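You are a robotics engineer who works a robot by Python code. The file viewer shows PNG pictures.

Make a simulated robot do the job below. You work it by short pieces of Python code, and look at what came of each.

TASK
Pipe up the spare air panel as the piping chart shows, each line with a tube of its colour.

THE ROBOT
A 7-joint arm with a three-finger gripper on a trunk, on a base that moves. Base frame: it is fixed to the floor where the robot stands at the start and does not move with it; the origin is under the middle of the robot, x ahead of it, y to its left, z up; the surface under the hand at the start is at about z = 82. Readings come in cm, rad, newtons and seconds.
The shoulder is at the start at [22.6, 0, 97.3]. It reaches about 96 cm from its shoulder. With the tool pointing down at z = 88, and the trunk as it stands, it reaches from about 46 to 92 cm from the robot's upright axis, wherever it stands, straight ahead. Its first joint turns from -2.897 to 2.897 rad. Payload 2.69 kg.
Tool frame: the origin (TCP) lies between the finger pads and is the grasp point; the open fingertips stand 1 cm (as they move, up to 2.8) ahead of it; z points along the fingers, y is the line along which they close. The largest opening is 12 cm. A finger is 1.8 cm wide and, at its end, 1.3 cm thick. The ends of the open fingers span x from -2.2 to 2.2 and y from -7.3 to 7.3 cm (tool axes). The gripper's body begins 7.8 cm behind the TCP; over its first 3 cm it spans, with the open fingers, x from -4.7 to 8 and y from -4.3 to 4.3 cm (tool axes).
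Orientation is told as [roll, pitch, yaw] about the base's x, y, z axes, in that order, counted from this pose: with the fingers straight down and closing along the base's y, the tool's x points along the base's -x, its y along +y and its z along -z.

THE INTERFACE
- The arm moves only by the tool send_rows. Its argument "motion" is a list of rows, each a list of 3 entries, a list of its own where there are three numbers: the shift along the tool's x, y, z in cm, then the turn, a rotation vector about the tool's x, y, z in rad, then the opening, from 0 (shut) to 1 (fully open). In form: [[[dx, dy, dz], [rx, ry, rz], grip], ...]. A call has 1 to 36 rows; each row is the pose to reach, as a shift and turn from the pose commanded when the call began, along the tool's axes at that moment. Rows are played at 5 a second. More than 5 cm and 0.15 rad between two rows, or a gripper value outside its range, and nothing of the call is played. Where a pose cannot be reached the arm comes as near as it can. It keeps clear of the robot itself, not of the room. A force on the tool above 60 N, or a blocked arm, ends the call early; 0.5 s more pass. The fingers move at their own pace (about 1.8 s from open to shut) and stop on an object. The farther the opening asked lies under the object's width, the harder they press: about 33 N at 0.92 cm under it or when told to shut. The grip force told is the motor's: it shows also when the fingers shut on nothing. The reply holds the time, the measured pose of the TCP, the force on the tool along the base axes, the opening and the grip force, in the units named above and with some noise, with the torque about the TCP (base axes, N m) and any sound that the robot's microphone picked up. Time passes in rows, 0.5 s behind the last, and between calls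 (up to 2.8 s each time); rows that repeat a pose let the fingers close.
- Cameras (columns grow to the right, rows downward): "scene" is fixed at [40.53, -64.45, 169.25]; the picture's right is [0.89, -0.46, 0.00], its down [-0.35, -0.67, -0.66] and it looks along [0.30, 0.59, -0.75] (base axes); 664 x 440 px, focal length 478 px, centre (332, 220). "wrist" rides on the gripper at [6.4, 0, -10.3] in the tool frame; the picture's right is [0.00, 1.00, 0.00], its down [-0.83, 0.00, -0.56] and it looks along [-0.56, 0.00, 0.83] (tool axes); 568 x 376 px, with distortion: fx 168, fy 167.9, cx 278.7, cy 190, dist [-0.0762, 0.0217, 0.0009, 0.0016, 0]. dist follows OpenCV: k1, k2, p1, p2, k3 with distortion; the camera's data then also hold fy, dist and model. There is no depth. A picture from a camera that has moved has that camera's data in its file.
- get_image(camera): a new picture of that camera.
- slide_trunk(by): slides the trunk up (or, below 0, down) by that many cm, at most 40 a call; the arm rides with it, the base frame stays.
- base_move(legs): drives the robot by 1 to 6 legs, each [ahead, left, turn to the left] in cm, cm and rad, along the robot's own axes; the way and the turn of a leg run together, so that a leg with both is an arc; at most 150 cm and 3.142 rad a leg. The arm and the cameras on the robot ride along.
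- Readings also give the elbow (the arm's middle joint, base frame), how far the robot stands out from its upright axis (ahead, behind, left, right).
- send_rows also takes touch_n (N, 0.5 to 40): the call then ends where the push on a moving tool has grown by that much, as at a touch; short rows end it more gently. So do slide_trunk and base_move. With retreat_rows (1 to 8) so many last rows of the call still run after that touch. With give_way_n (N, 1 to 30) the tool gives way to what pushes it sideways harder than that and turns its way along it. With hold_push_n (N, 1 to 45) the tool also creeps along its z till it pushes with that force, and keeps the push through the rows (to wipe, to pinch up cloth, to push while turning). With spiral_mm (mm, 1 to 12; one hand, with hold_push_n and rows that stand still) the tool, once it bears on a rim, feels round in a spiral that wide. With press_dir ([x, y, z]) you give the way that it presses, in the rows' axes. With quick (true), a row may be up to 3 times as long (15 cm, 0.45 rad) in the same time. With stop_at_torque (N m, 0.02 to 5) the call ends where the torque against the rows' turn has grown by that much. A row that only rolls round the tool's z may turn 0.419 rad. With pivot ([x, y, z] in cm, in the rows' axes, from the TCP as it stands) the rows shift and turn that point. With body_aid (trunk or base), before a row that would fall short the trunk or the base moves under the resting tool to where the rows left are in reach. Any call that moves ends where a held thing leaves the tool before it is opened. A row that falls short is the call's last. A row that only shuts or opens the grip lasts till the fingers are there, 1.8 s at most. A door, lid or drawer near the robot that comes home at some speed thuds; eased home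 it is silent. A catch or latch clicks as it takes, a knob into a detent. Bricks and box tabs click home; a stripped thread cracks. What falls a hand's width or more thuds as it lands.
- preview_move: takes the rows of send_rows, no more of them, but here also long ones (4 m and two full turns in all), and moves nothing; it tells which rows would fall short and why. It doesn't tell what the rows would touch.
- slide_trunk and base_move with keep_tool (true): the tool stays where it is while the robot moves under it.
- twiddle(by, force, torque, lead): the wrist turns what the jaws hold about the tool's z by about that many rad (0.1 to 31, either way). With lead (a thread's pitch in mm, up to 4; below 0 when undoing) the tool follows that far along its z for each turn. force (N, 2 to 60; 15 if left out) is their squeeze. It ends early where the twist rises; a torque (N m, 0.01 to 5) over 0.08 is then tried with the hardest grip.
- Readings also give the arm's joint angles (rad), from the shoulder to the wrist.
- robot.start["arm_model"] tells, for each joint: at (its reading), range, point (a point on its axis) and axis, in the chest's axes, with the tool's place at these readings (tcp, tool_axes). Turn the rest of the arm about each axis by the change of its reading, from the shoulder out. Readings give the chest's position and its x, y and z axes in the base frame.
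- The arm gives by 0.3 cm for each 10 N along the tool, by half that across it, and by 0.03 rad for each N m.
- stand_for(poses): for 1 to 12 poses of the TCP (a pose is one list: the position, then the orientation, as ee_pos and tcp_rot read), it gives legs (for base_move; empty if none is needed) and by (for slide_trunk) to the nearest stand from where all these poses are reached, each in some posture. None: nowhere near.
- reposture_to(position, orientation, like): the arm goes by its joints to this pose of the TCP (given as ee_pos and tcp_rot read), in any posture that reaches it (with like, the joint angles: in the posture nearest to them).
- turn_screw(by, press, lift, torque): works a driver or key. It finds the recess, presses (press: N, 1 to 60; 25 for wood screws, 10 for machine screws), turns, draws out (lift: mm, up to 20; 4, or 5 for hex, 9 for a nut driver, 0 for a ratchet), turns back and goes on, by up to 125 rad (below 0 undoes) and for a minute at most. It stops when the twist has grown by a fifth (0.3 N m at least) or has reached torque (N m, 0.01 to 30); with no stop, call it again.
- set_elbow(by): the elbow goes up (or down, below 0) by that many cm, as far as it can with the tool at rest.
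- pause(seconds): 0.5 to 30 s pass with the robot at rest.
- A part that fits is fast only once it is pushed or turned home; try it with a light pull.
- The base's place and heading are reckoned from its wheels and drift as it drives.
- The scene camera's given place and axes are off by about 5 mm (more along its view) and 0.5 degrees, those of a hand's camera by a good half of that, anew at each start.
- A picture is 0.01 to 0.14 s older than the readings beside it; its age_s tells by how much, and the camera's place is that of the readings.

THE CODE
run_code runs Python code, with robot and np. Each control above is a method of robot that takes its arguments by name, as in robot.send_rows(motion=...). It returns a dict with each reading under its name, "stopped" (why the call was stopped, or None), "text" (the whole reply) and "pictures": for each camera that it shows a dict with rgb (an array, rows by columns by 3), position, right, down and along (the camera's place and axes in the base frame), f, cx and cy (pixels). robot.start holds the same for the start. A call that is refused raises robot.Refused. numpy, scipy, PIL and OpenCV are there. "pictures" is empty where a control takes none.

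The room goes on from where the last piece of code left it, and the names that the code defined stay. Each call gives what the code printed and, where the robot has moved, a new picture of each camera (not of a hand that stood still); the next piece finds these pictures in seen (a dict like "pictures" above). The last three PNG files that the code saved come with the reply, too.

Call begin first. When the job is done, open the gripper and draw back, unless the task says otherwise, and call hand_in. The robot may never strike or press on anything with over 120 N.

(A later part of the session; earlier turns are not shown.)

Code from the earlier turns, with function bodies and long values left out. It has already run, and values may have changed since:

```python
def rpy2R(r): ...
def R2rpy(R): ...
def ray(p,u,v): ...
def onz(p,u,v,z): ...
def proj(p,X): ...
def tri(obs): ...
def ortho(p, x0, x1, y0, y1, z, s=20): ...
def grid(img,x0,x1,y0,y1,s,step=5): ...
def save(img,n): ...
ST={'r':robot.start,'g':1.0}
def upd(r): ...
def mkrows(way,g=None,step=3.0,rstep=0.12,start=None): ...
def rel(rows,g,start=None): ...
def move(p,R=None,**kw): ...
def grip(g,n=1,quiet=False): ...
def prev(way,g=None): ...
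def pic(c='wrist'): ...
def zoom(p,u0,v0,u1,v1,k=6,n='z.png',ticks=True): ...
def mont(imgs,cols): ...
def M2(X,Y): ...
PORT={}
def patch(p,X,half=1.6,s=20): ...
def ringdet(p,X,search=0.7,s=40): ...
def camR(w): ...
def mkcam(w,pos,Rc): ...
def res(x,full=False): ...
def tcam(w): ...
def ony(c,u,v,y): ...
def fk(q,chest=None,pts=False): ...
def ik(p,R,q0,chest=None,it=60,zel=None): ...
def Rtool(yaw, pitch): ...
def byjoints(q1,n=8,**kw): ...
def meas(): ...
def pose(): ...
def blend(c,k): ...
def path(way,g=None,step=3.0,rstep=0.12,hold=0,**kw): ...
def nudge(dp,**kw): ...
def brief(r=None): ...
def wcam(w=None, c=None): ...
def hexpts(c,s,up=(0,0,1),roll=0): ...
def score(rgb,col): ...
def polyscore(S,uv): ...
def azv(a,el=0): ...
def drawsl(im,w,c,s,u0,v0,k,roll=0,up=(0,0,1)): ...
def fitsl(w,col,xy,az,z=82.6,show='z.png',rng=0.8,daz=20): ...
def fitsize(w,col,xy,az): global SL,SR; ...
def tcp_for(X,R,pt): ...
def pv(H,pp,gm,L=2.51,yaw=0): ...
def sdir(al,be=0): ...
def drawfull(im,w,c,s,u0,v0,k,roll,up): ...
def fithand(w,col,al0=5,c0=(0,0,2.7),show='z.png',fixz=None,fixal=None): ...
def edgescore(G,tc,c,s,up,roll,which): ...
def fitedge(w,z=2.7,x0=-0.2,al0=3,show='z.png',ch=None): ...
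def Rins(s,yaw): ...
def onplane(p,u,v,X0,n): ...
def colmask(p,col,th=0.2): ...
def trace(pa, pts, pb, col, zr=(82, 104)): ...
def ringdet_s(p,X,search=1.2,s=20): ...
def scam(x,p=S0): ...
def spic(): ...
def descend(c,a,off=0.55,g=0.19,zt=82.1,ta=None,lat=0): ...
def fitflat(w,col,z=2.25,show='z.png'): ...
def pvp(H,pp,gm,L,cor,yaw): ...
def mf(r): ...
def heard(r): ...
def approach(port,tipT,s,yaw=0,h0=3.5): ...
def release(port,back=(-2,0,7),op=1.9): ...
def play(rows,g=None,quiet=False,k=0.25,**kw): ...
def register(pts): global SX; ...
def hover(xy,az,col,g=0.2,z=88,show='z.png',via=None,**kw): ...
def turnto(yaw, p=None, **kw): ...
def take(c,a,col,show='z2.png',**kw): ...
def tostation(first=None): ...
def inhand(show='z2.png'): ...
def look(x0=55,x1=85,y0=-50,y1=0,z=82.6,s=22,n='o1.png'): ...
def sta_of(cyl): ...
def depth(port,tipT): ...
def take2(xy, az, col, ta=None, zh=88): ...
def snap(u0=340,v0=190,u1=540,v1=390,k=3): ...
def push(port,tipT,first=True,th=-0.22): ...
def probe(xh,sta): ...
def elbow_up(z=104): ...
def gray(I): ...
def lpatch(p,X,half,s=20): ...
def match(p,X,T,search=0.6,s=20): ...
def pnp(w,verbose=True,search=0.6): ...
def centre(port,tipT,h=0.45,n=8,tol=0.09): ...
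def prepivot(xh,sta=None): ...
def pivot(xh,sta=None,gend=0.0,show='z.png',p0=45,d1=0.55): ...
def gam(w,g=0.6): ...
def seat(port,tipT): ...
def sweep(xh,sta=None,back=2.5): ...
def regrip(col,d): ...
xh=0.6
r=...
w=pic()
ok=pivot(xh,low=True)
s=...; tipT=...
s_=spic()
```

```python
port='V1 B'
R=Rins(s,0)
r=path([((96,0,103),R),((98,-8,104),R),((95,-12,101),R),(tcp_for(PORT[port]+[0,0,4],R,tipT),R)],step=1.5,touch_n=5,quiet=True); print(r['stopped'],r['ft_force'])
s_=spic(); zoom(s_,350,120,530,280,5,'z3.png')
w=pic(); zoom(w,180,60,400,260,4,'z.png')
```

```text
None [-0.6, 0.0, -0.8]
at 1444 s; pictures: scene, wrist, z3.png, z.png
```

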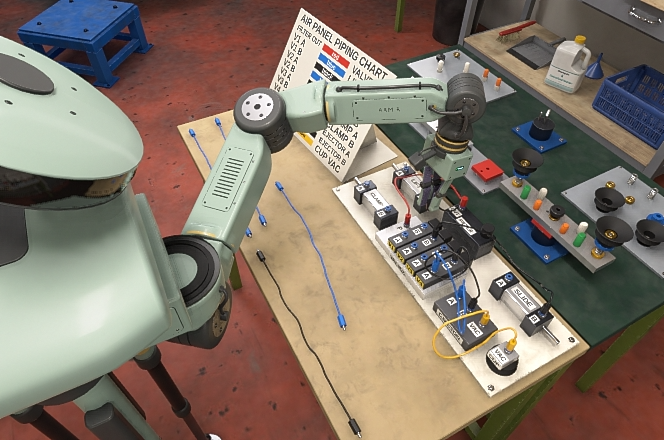

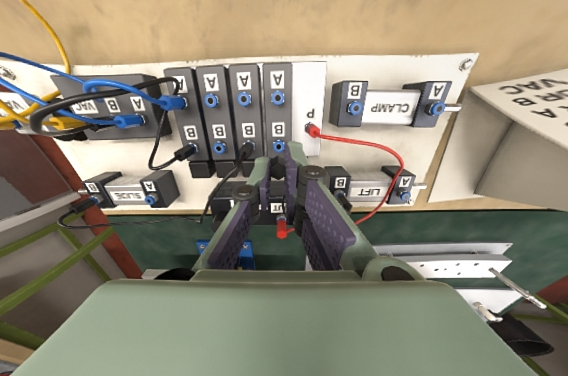

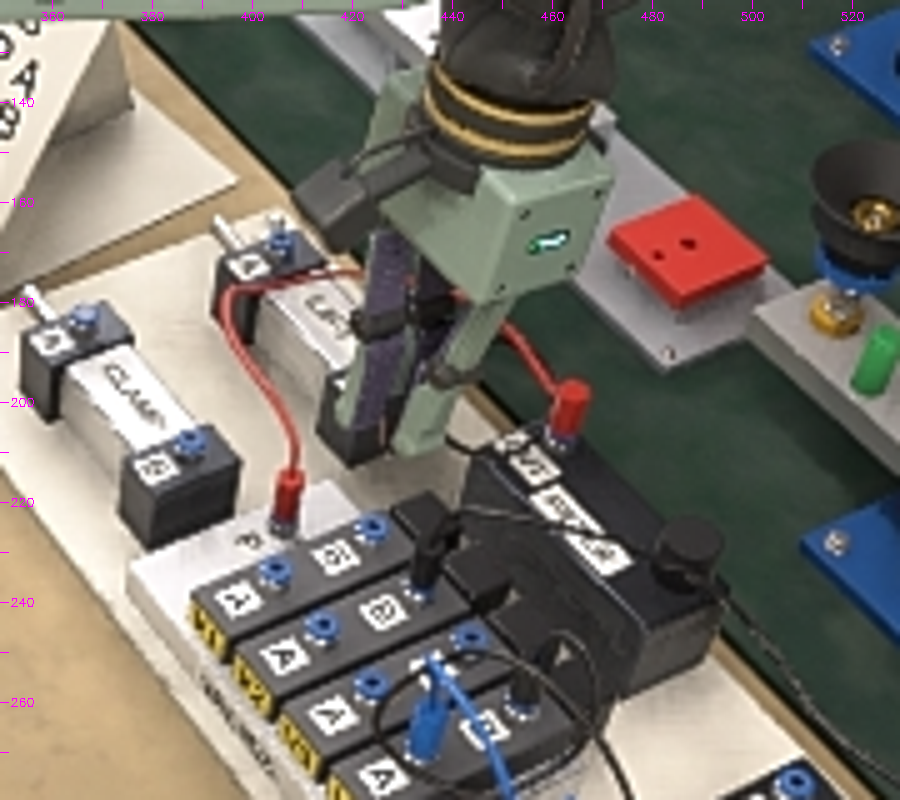

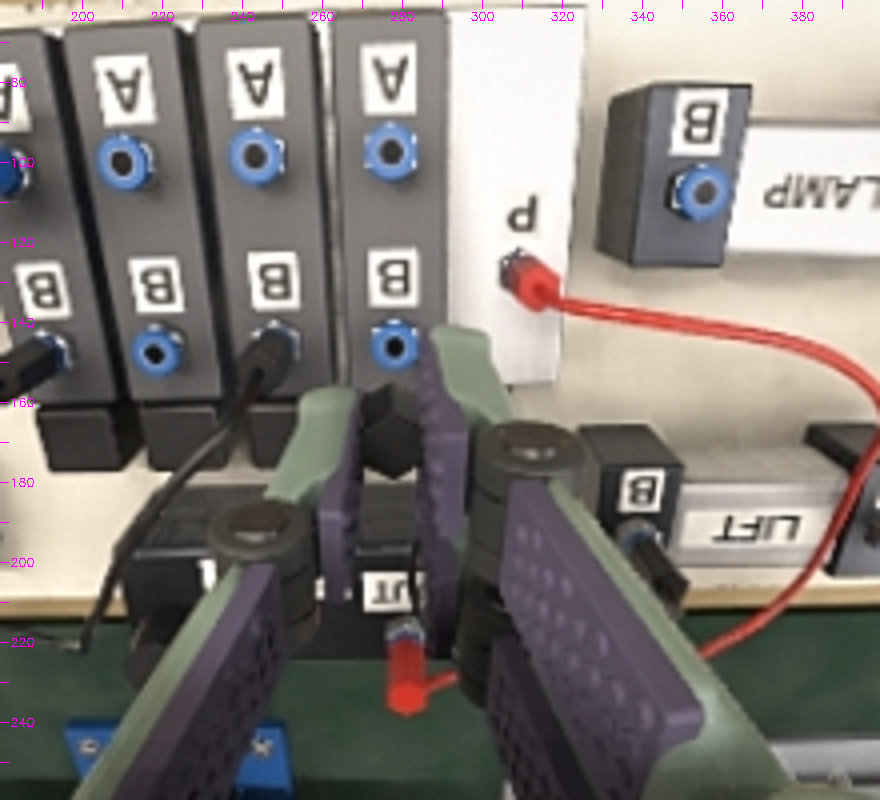

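```python
print(approach(port,tipT,s,0))
okc=centre(port,tipT); print(okc)
w=pic(); zoom(w,220,100,340,220,6,'z.png')
if okc:
    ok=push(port,tipT); print(ok)
    if ok: print(release(port,back=(-1,0,8)))
s_=spic(); zoom(s_,330,130,580,370,4,'z3.png')
```

```text
True
pnp rings 7 labels 19 dp [ 0.04  0.01 -0.02] dr [-0.0024  0.0109 -0.0003] res 0.39
  tip-port [-0.1  -0.05  0.99]
  tip-port [-0.11 -0.03  0.48]
  tip-port [0.02 0.   0.5 ]
True
  first resistance [-0.01 -0.02 -0.52] [0.1, -0.3, 0.8] []
  push [ 0.07 -0.15  4.37] [-0.01 -0.02 -0.52]
  push [0.46 0.53 7.3 ] [-0.01 -0.02 -0.63]
  push [0.74 0.21 9.21] [-0.01 -0.02 -0.7 ]
  push [-0.41 -0.42 11.91] [-0.01 -0.02 -0.79]
    ['heard: snap']
  push [2.11 0.46 8.96] [ 0.01 -0.02 -1.16]
  push [ 3.01  0.67 12.25] [ 0.01 -0.02 -1.17]
  push [ 0.79  1.34 17.06] [ 0.01 -0.02 -1.17]
  pull [-1.11 -0.35 -9.17] [ 0.   -0.02 -1.09]
  snap ['heard: snap'] holds True
True
True
at 1469 s; pictures: scene, wrist, z.png, z3.png
```

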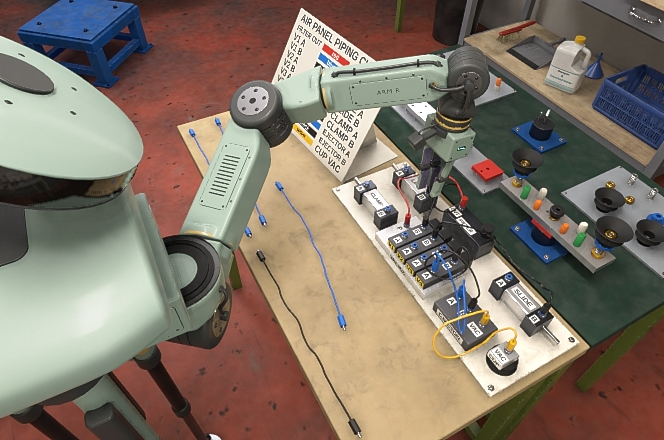

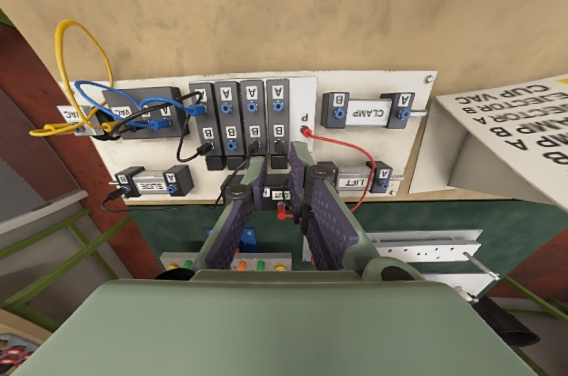

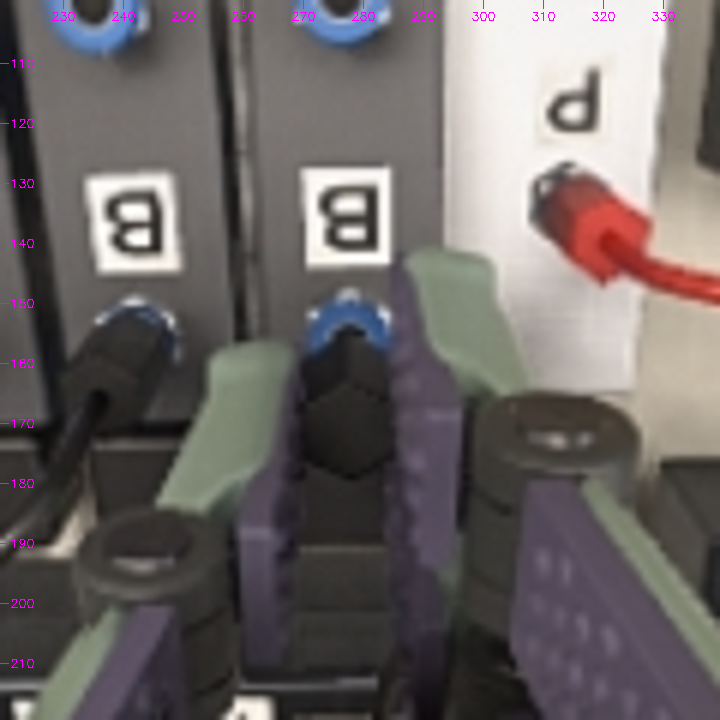

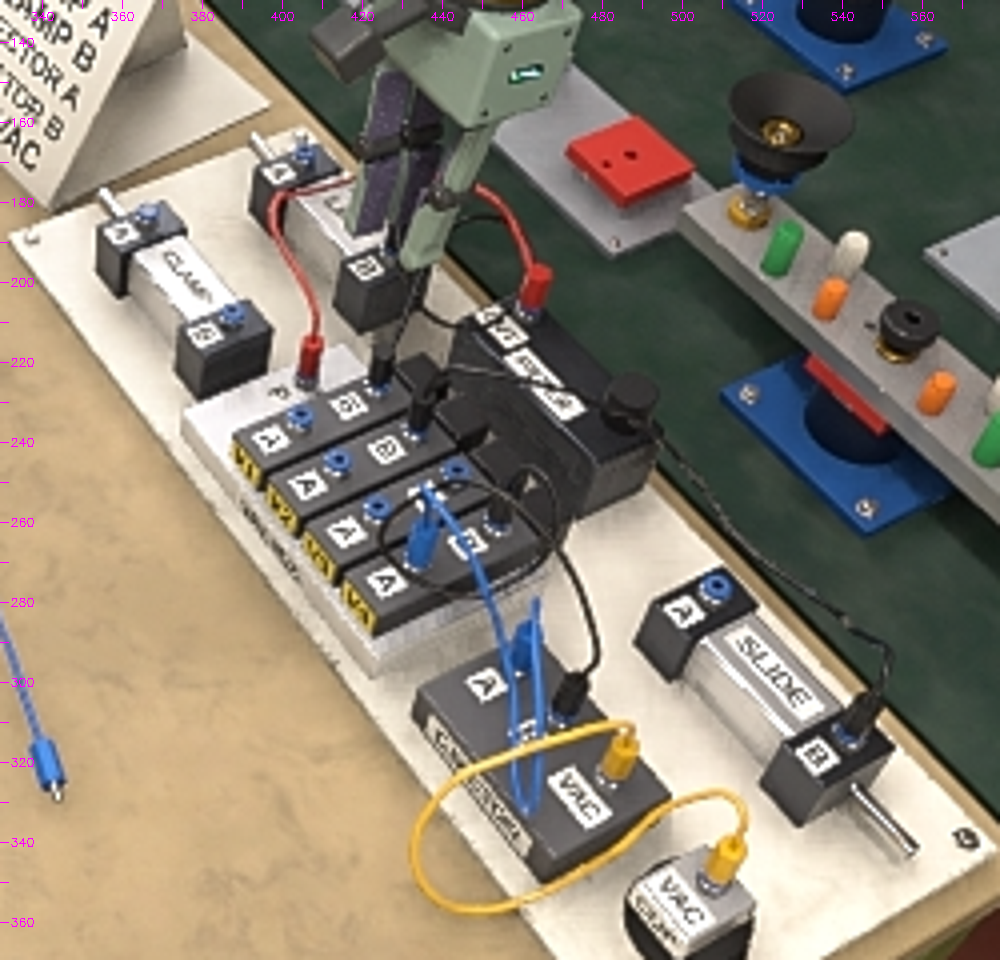

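```python
r=path([((85,-8,104),Rtool(0,0)),((70,2,102),Rtool(-45,0)),((60,3,96),Rtool(-90,0))],step=3,touch_n=6,quiet=True); print(r['joint angles'])
print(prev([((56.5,1.1,93),Rtool(-90,0)),((56.5,1.1,84.8),Rtool(-90,0))])['text'])
xh=take2((56.5,1.6),90,'black'); print(xh); print(brief())
```

```text
[-2.023, 1.791, 1.119, 2.33, -2.059, -1.731, 1.168]
every row is in reach
every row is in reach
sleeve [56.39  1.76 82.6 ] az 91.5 fill 0.63
touch z [56.39, 1.18, 84.75] True [-0.2, 0.3, 0.8]
opening 1.42 19.6
in hand x 0.58 score 466
in hand x 0.51 score 448
0.5100000000000007
t 1492.9 pos [56.45, 1.23, 87.03] rot [-0.004, -0.004, -1.547] F [0.3, -0.4, -0.9] T [-0.01, 0.01, -0.02] open 1.42 gf 19.8 q [-2.08, 1.54, 1.23, 2.54, -1.84, -1.79, 1.06]
None
at 1493 s; pictures: scene, wrist, z.png, z2.png
```

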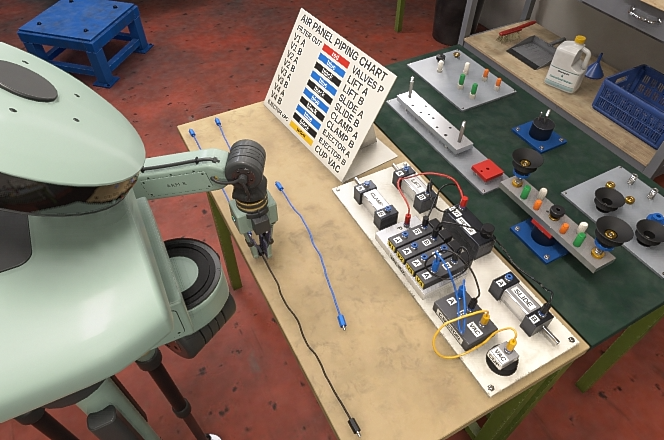

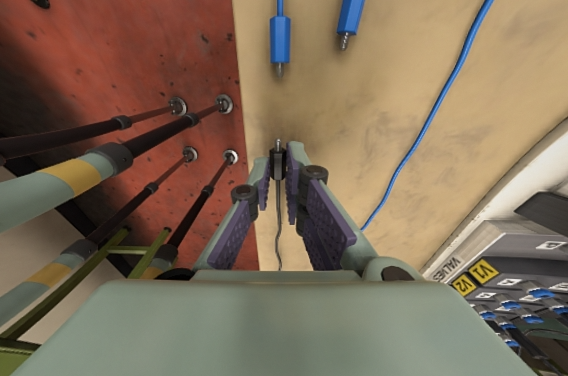

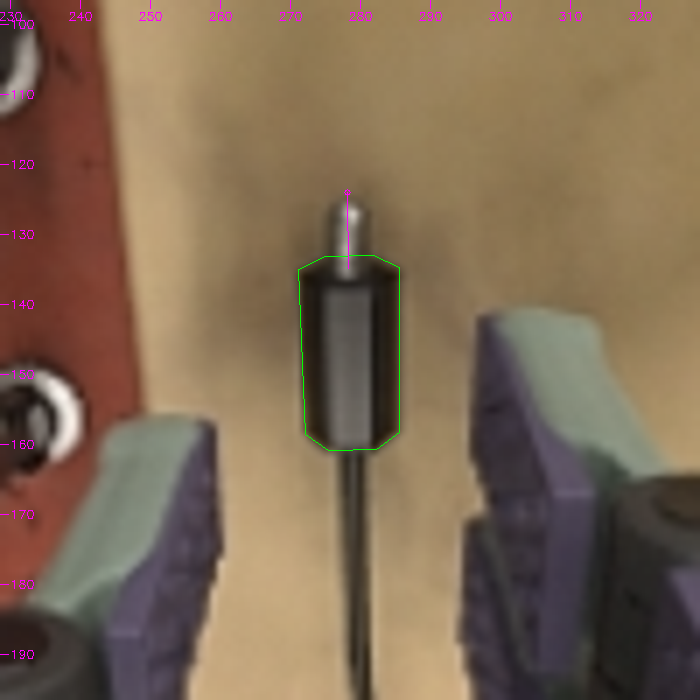

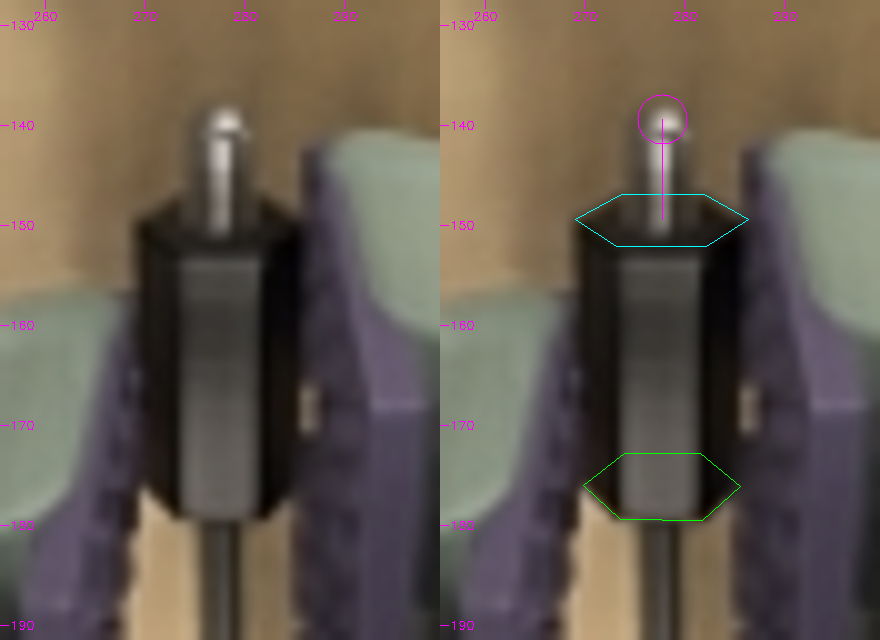

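```python
print(tostation([((58,2,95),Rtool(-88,0)),((70,-3,102),Rtool(-70,0))]))
print(ST['r']['elbow'])
print(sweep(xh))
s_=spic(); zoom(s_,300,130,550,370,4,'z3.png')
w=pic(); zoom(w,180,60,380,260,4,'z.png')
```

```text
True
[41.18, 17.12, 107.05]
True
at 1520 s; pictures: scene, wrist, z3.png, z.png
```

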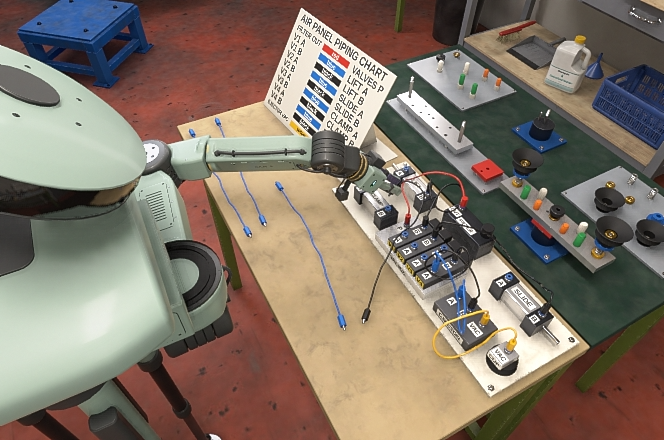

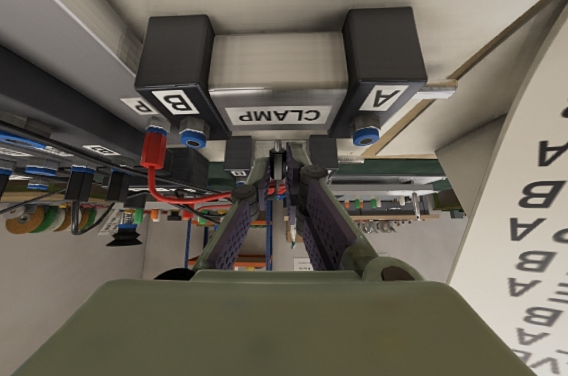

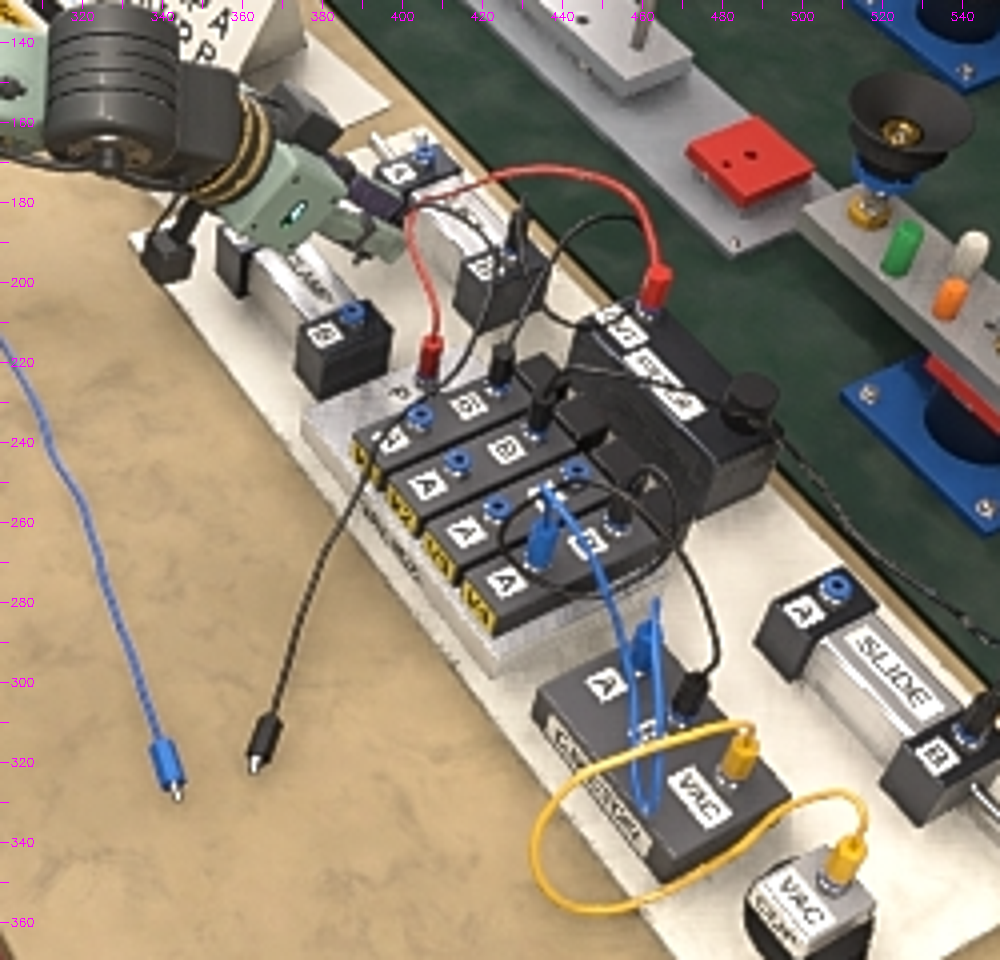

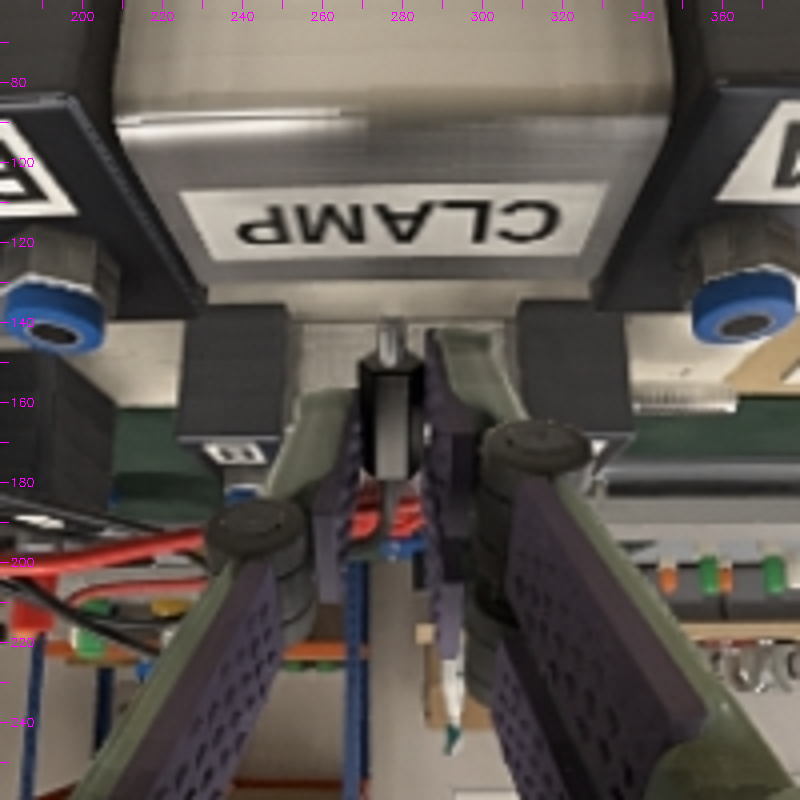

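```python
ok=pivot(xh,low=True); print(ok)
if ok:
    grip(0,2); move((87,1,100),Rtool(0,0),step=1.5,touch_n=5,quiet=True); tipT,s=inhand(); print(tipT,s,ST['r']['opening'])
    R0=Rins(s,0)
    r=path([((86,-6,105),R0),((87,-16,106),R0),((91,-18.5,103),R0)],step=2,touch_n=6,quiet=True); print(r['stopped'])
s_=spic(); zoom(s_,330,140,580,380,4,'z3.png')
```

```text
pv [89.67, 1.96, 90.09] [ 7.05  0.04 -0.55] 1.26 16.2 elbow z 107.64
  pv [90.44, 2.02, 90.28] [ 8.12 -0.77  0.18] 1.24 15.4 elbow z 110.52
  pv [89.76, 1.92, 90.73] [ 5.77 -0.15  0.68] 1.24 15.3 elbow z 110.41
  pv [88.91, 2.08, 90.92] [ 6.55 -0.52 -0.44] 1.11 12.5 elbow z 110.75
True
t 1536.7 pos [89.36, 2.11, 92.39] rot [0.0, -0.002, 0.003] F [-0.5, 0.1, 0.0] T [-0.01, 0.0, 0.02] open 1.09 gf 32.8 q [-1.19, 1.84, 1.47, 1.54, -1.83, -1.68, -0.39]
   > mean force: [-0.2, 0.19, -0.04]
hand c [-0.02  0.    2.45] al 0.1 tip [-0.02  0.    4.65] score 465.2
in groove, z 2.4
[0.00000000e+00 9.52515984e-04 4.60346479e+00] [0. 0. 1.] 1.09
None
at 1553 s; pictures: scene, wrist, z.png, z2.png, z3.png
```

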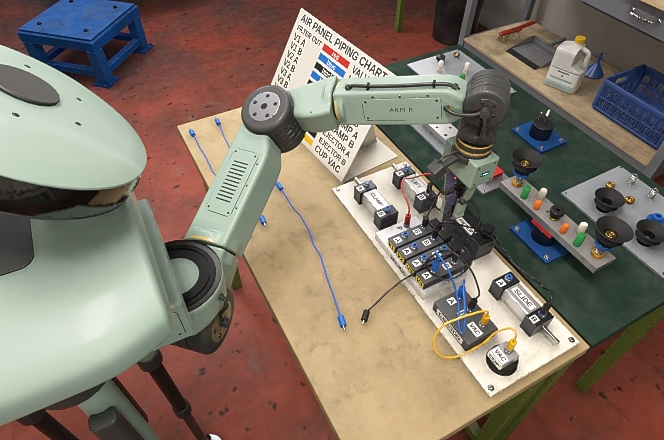

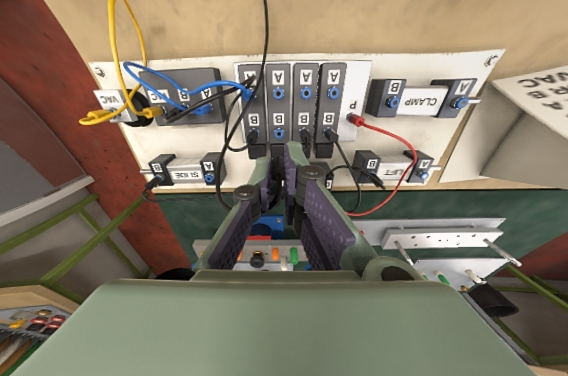

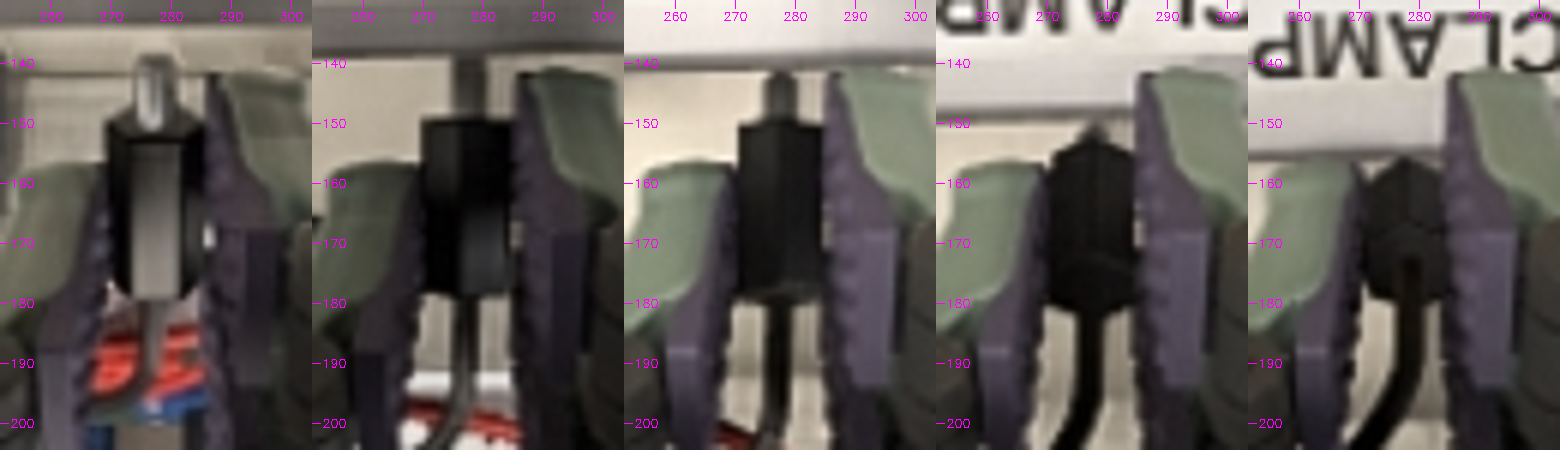

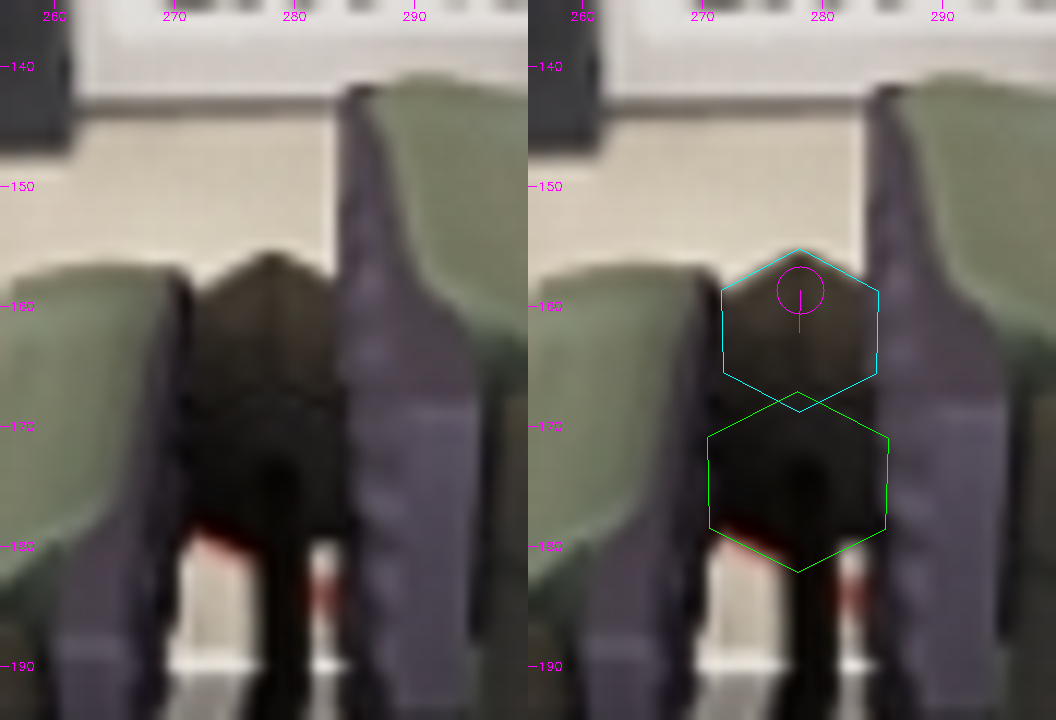

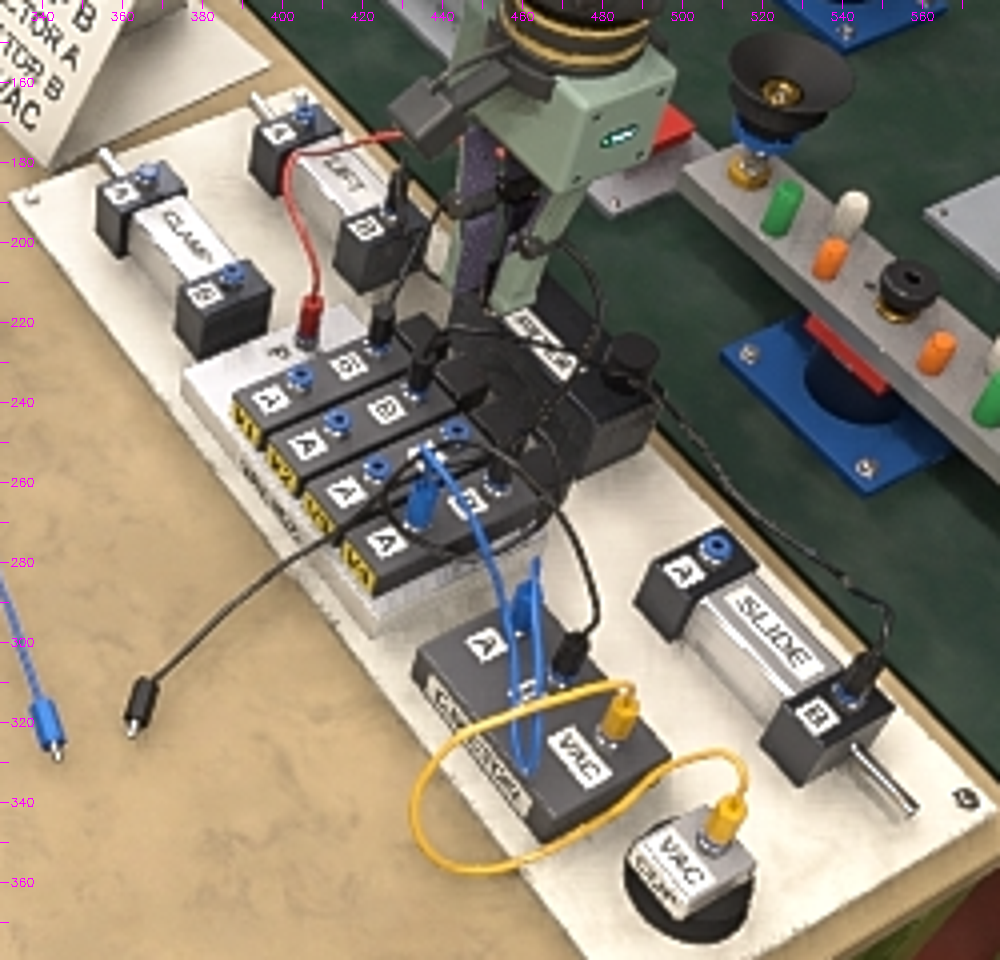

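```python
port='V3 B'
print(approach(port,tipT,s,0))
okc=centre(port,tipT); print(okc,ST['r']['ft_force'])
w=pic(); zoom(gam(w,0.75),200,70,360,230,6,'z.png')
s_=spic(); zoom(gam(s_,0.75),380,190,540,330,6,'z3.png')
```

```text
True
pnp rings 4 labels 18 dp [ 0.02 -0.07 -0.03] dr [ 0.0002  0.0121 -0.0014] res 0.27
  tip-port [-0.07 -0.08  0.91]
  tip-port [-0.07 -0.08  0.5 ]
  tip-port [0.1  0.05 0.42]
  tip-port [0.01 0.1  0.44]
  tip-port [-0.05  0.02  0.47]
True [-0.6, -0.8, 0.2]
at 1562 s; pictures: scene, wrist, z.png, z3.png
```

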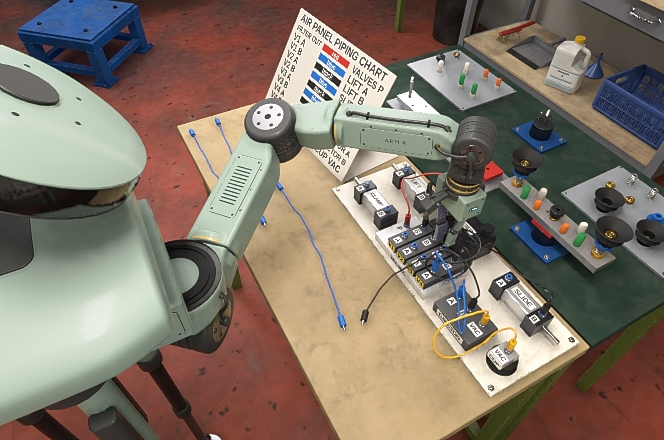

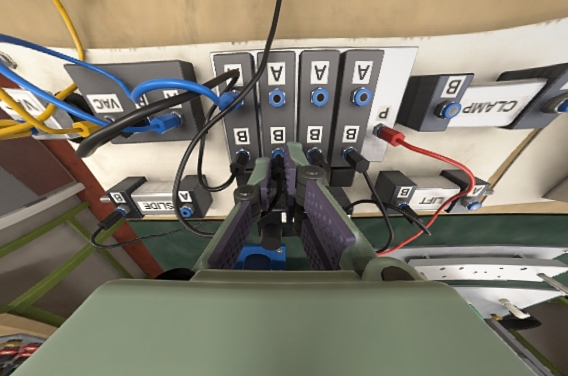

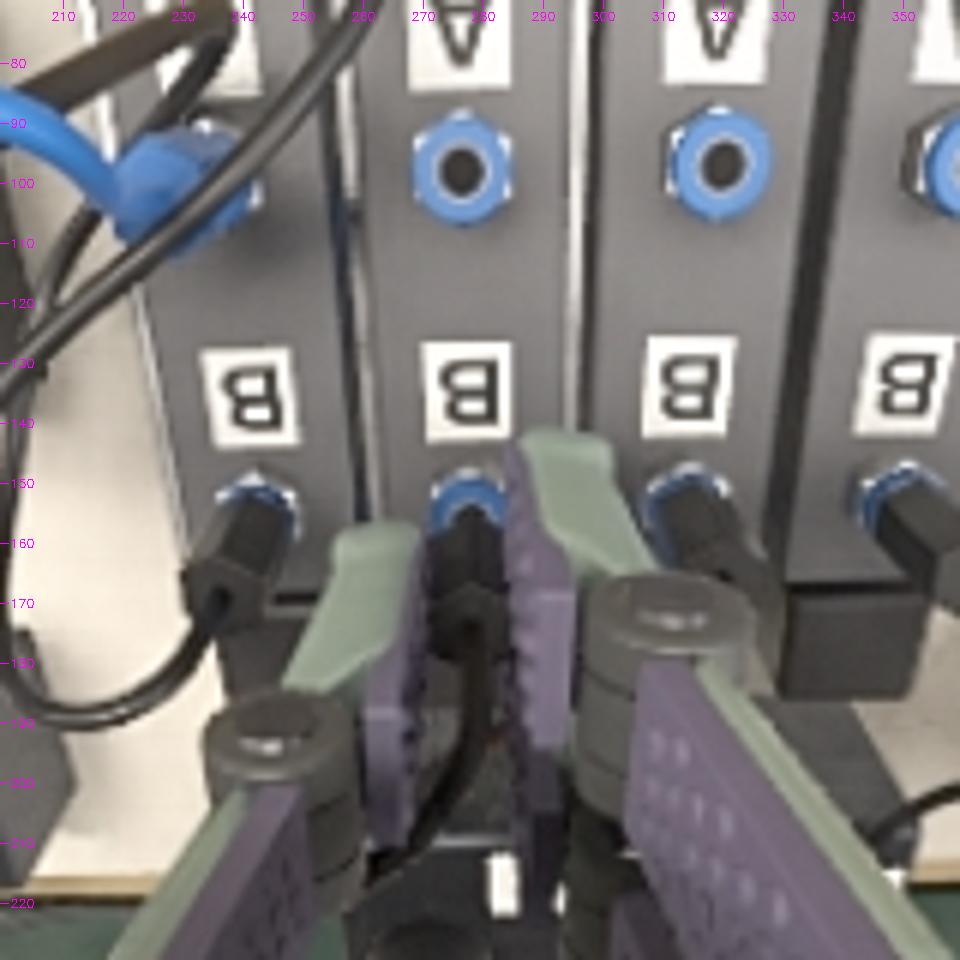

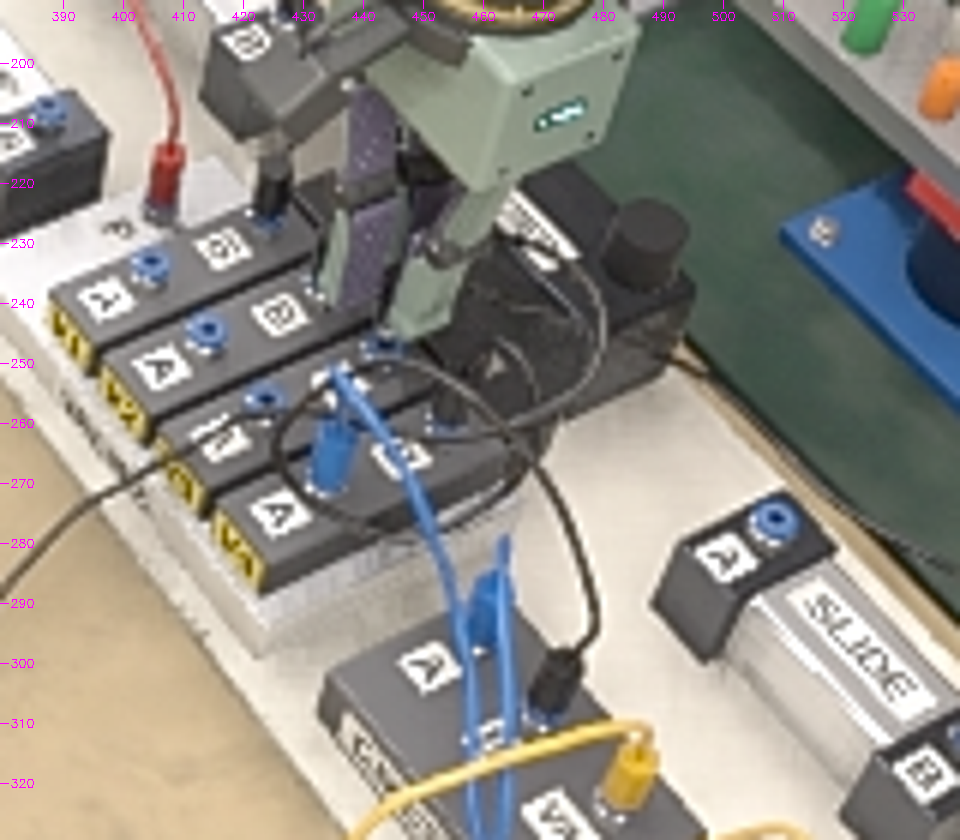

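```python
ok=push(port,tipT); print(ok)
if ok: print(release(port,back=(-1,0,8),op=1.8))
s_=spic(); zoom(s_,330,140,580,380,4,'z3.png')
w=pic(); zoom(gam(w,0.75),160,20,400,230,4,'z.png')
```

```text
first resistance [ 0.   -0.03 -0.38] [0.9, 0.6, 0.3] []
  push [0.52 0.23 4.14] [ 0.01 -0.03 -0.38]
  push [0.75 0.48 5.91] [ 0.   -0.04 -0.42]
  push [0.48 0.88 9.26] [ 0.01 -0.04 -0.52]
  push [1.52 0.08 9.96] [ 0.01 -0.03 -0.8 ]
    ['heard: snap']
  push [3.99 0.81 8.54] [ 0.01 -0.04 -0.87]
  push [ 4.57  0.83 11.51] [ 0.01 -0.04 -1.  ]
  push [ 3.29 -0.3  13.67] [ 0.01 -0.04 -1.01]
  push [ 3.54  1.69 17.9 ] [ 0.02 -0.04 -1.01]
  pull [ 2.56 -1.38 -5.03] [ 0.02 -0.04 -1.01]
  snap ['heard: snap'] holds True
True
True
at 1584 s; pictures: scene, wrist, z3.png, z.png
```

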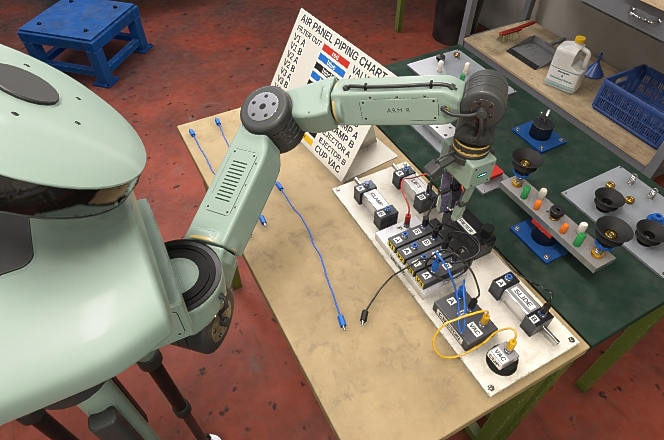

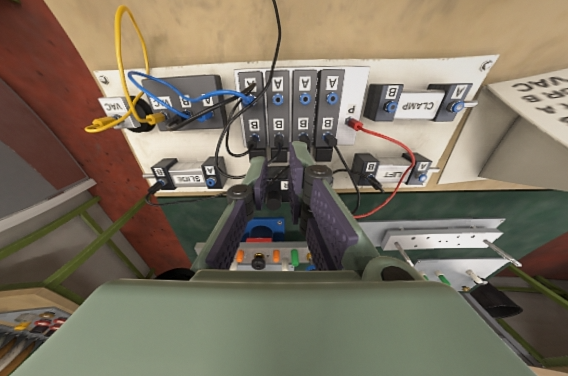

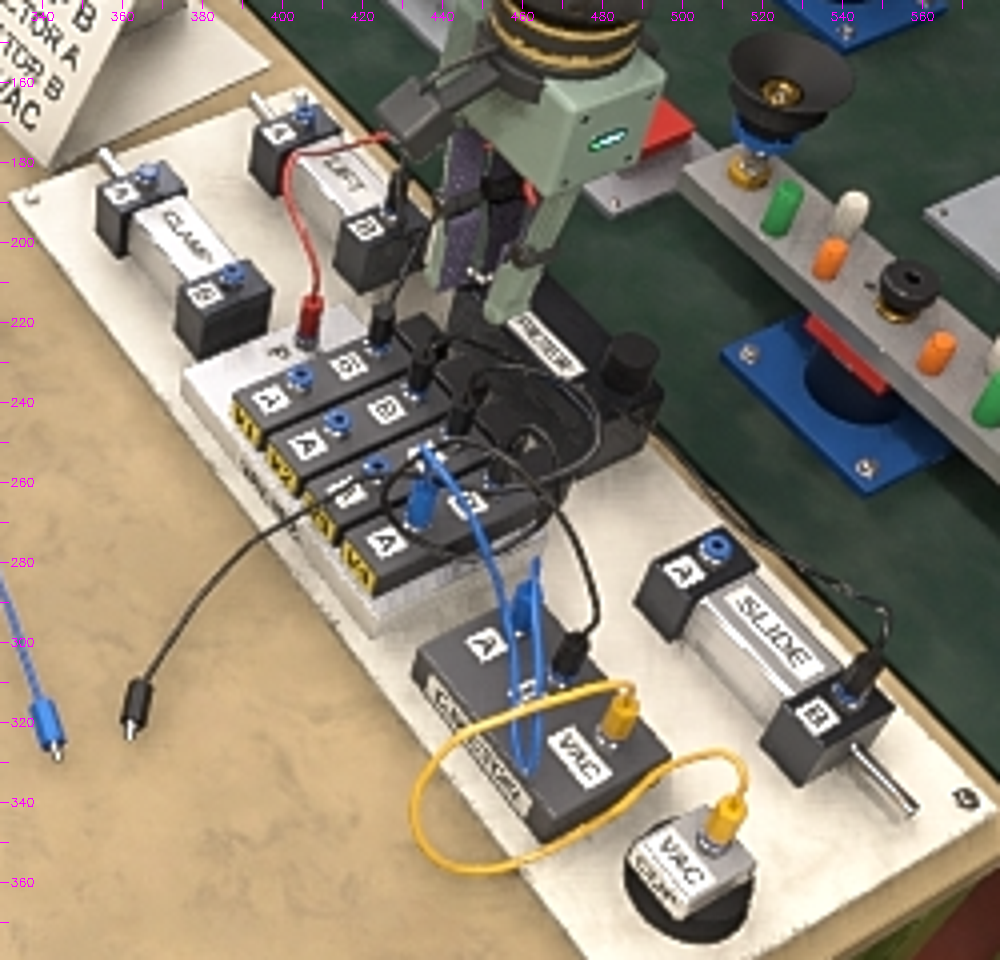

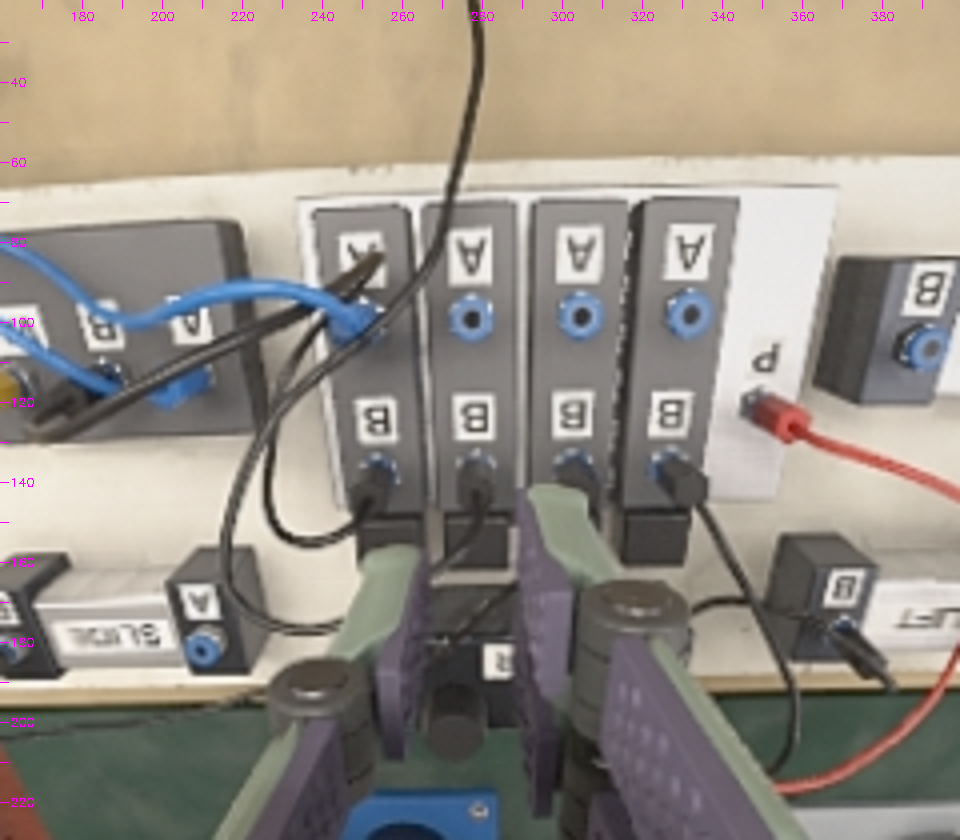

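```python
r=path([((82,-18,104),Rtool(10,0)),((73,-19,95),Rtool(45,0))],step=2.5,touch_n=6,quiet=True)
look(60,80,-32,-10,s=32)
```

```text
at 1593 s; pictures: scene, wrist, o1.png
```

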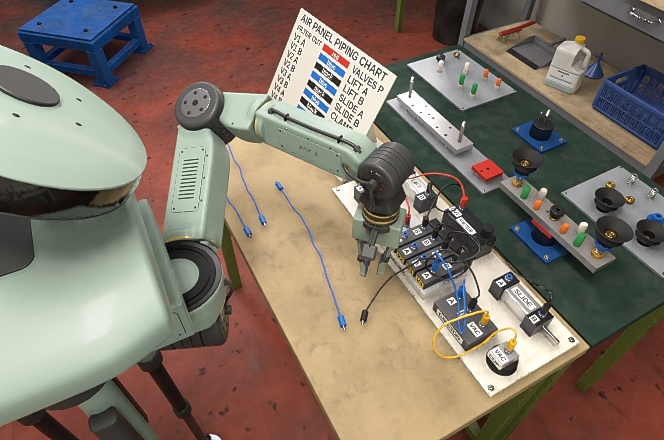

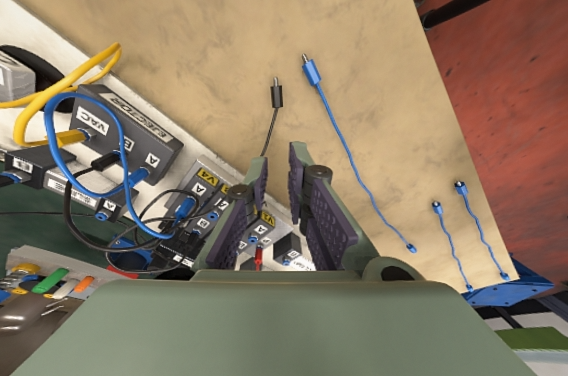

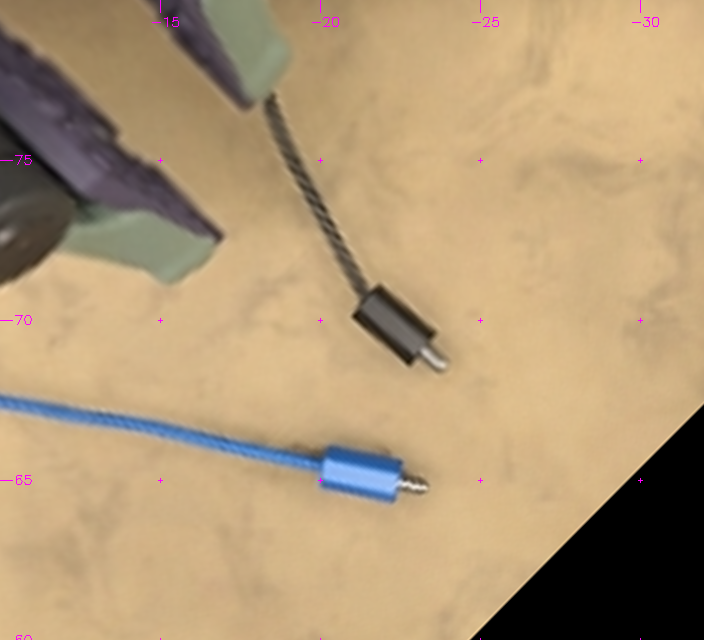

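```python
xh=take2((69.85,-22.3),-131,'black'); print(xh)
if xh and 0.42<xh<0.68:
    r=path([((72,-22,97),Rtool(49,0)),((79,-25,111),Rtool(45,0)),((88,-33,116),Rtool(60,0))],step=2,touch_n=5,quiet=True); print(r['stopped'],r['ft_force'],r['ee_pos'])
s_=spic(); zoom(s_,350,110,620,380,4,'z3.png')
```

```text
sleeve [ 69.78 -22.31  82.6 ] az -131.8 fill 0.82
touch z [70.08, -21.84, 84.92] True [-0.1, -0.1, 0.4]
opening 1.38 21.0
in hand x 0.48 score 497
in hand x 0.49 score 478
0.49000000000000066
None [0.0, 0.1, 0.7] [88.16, -32.51, 115.81]
at 1618 s; pictures: scene, wrist, z.png, z2.png, z3.png
```

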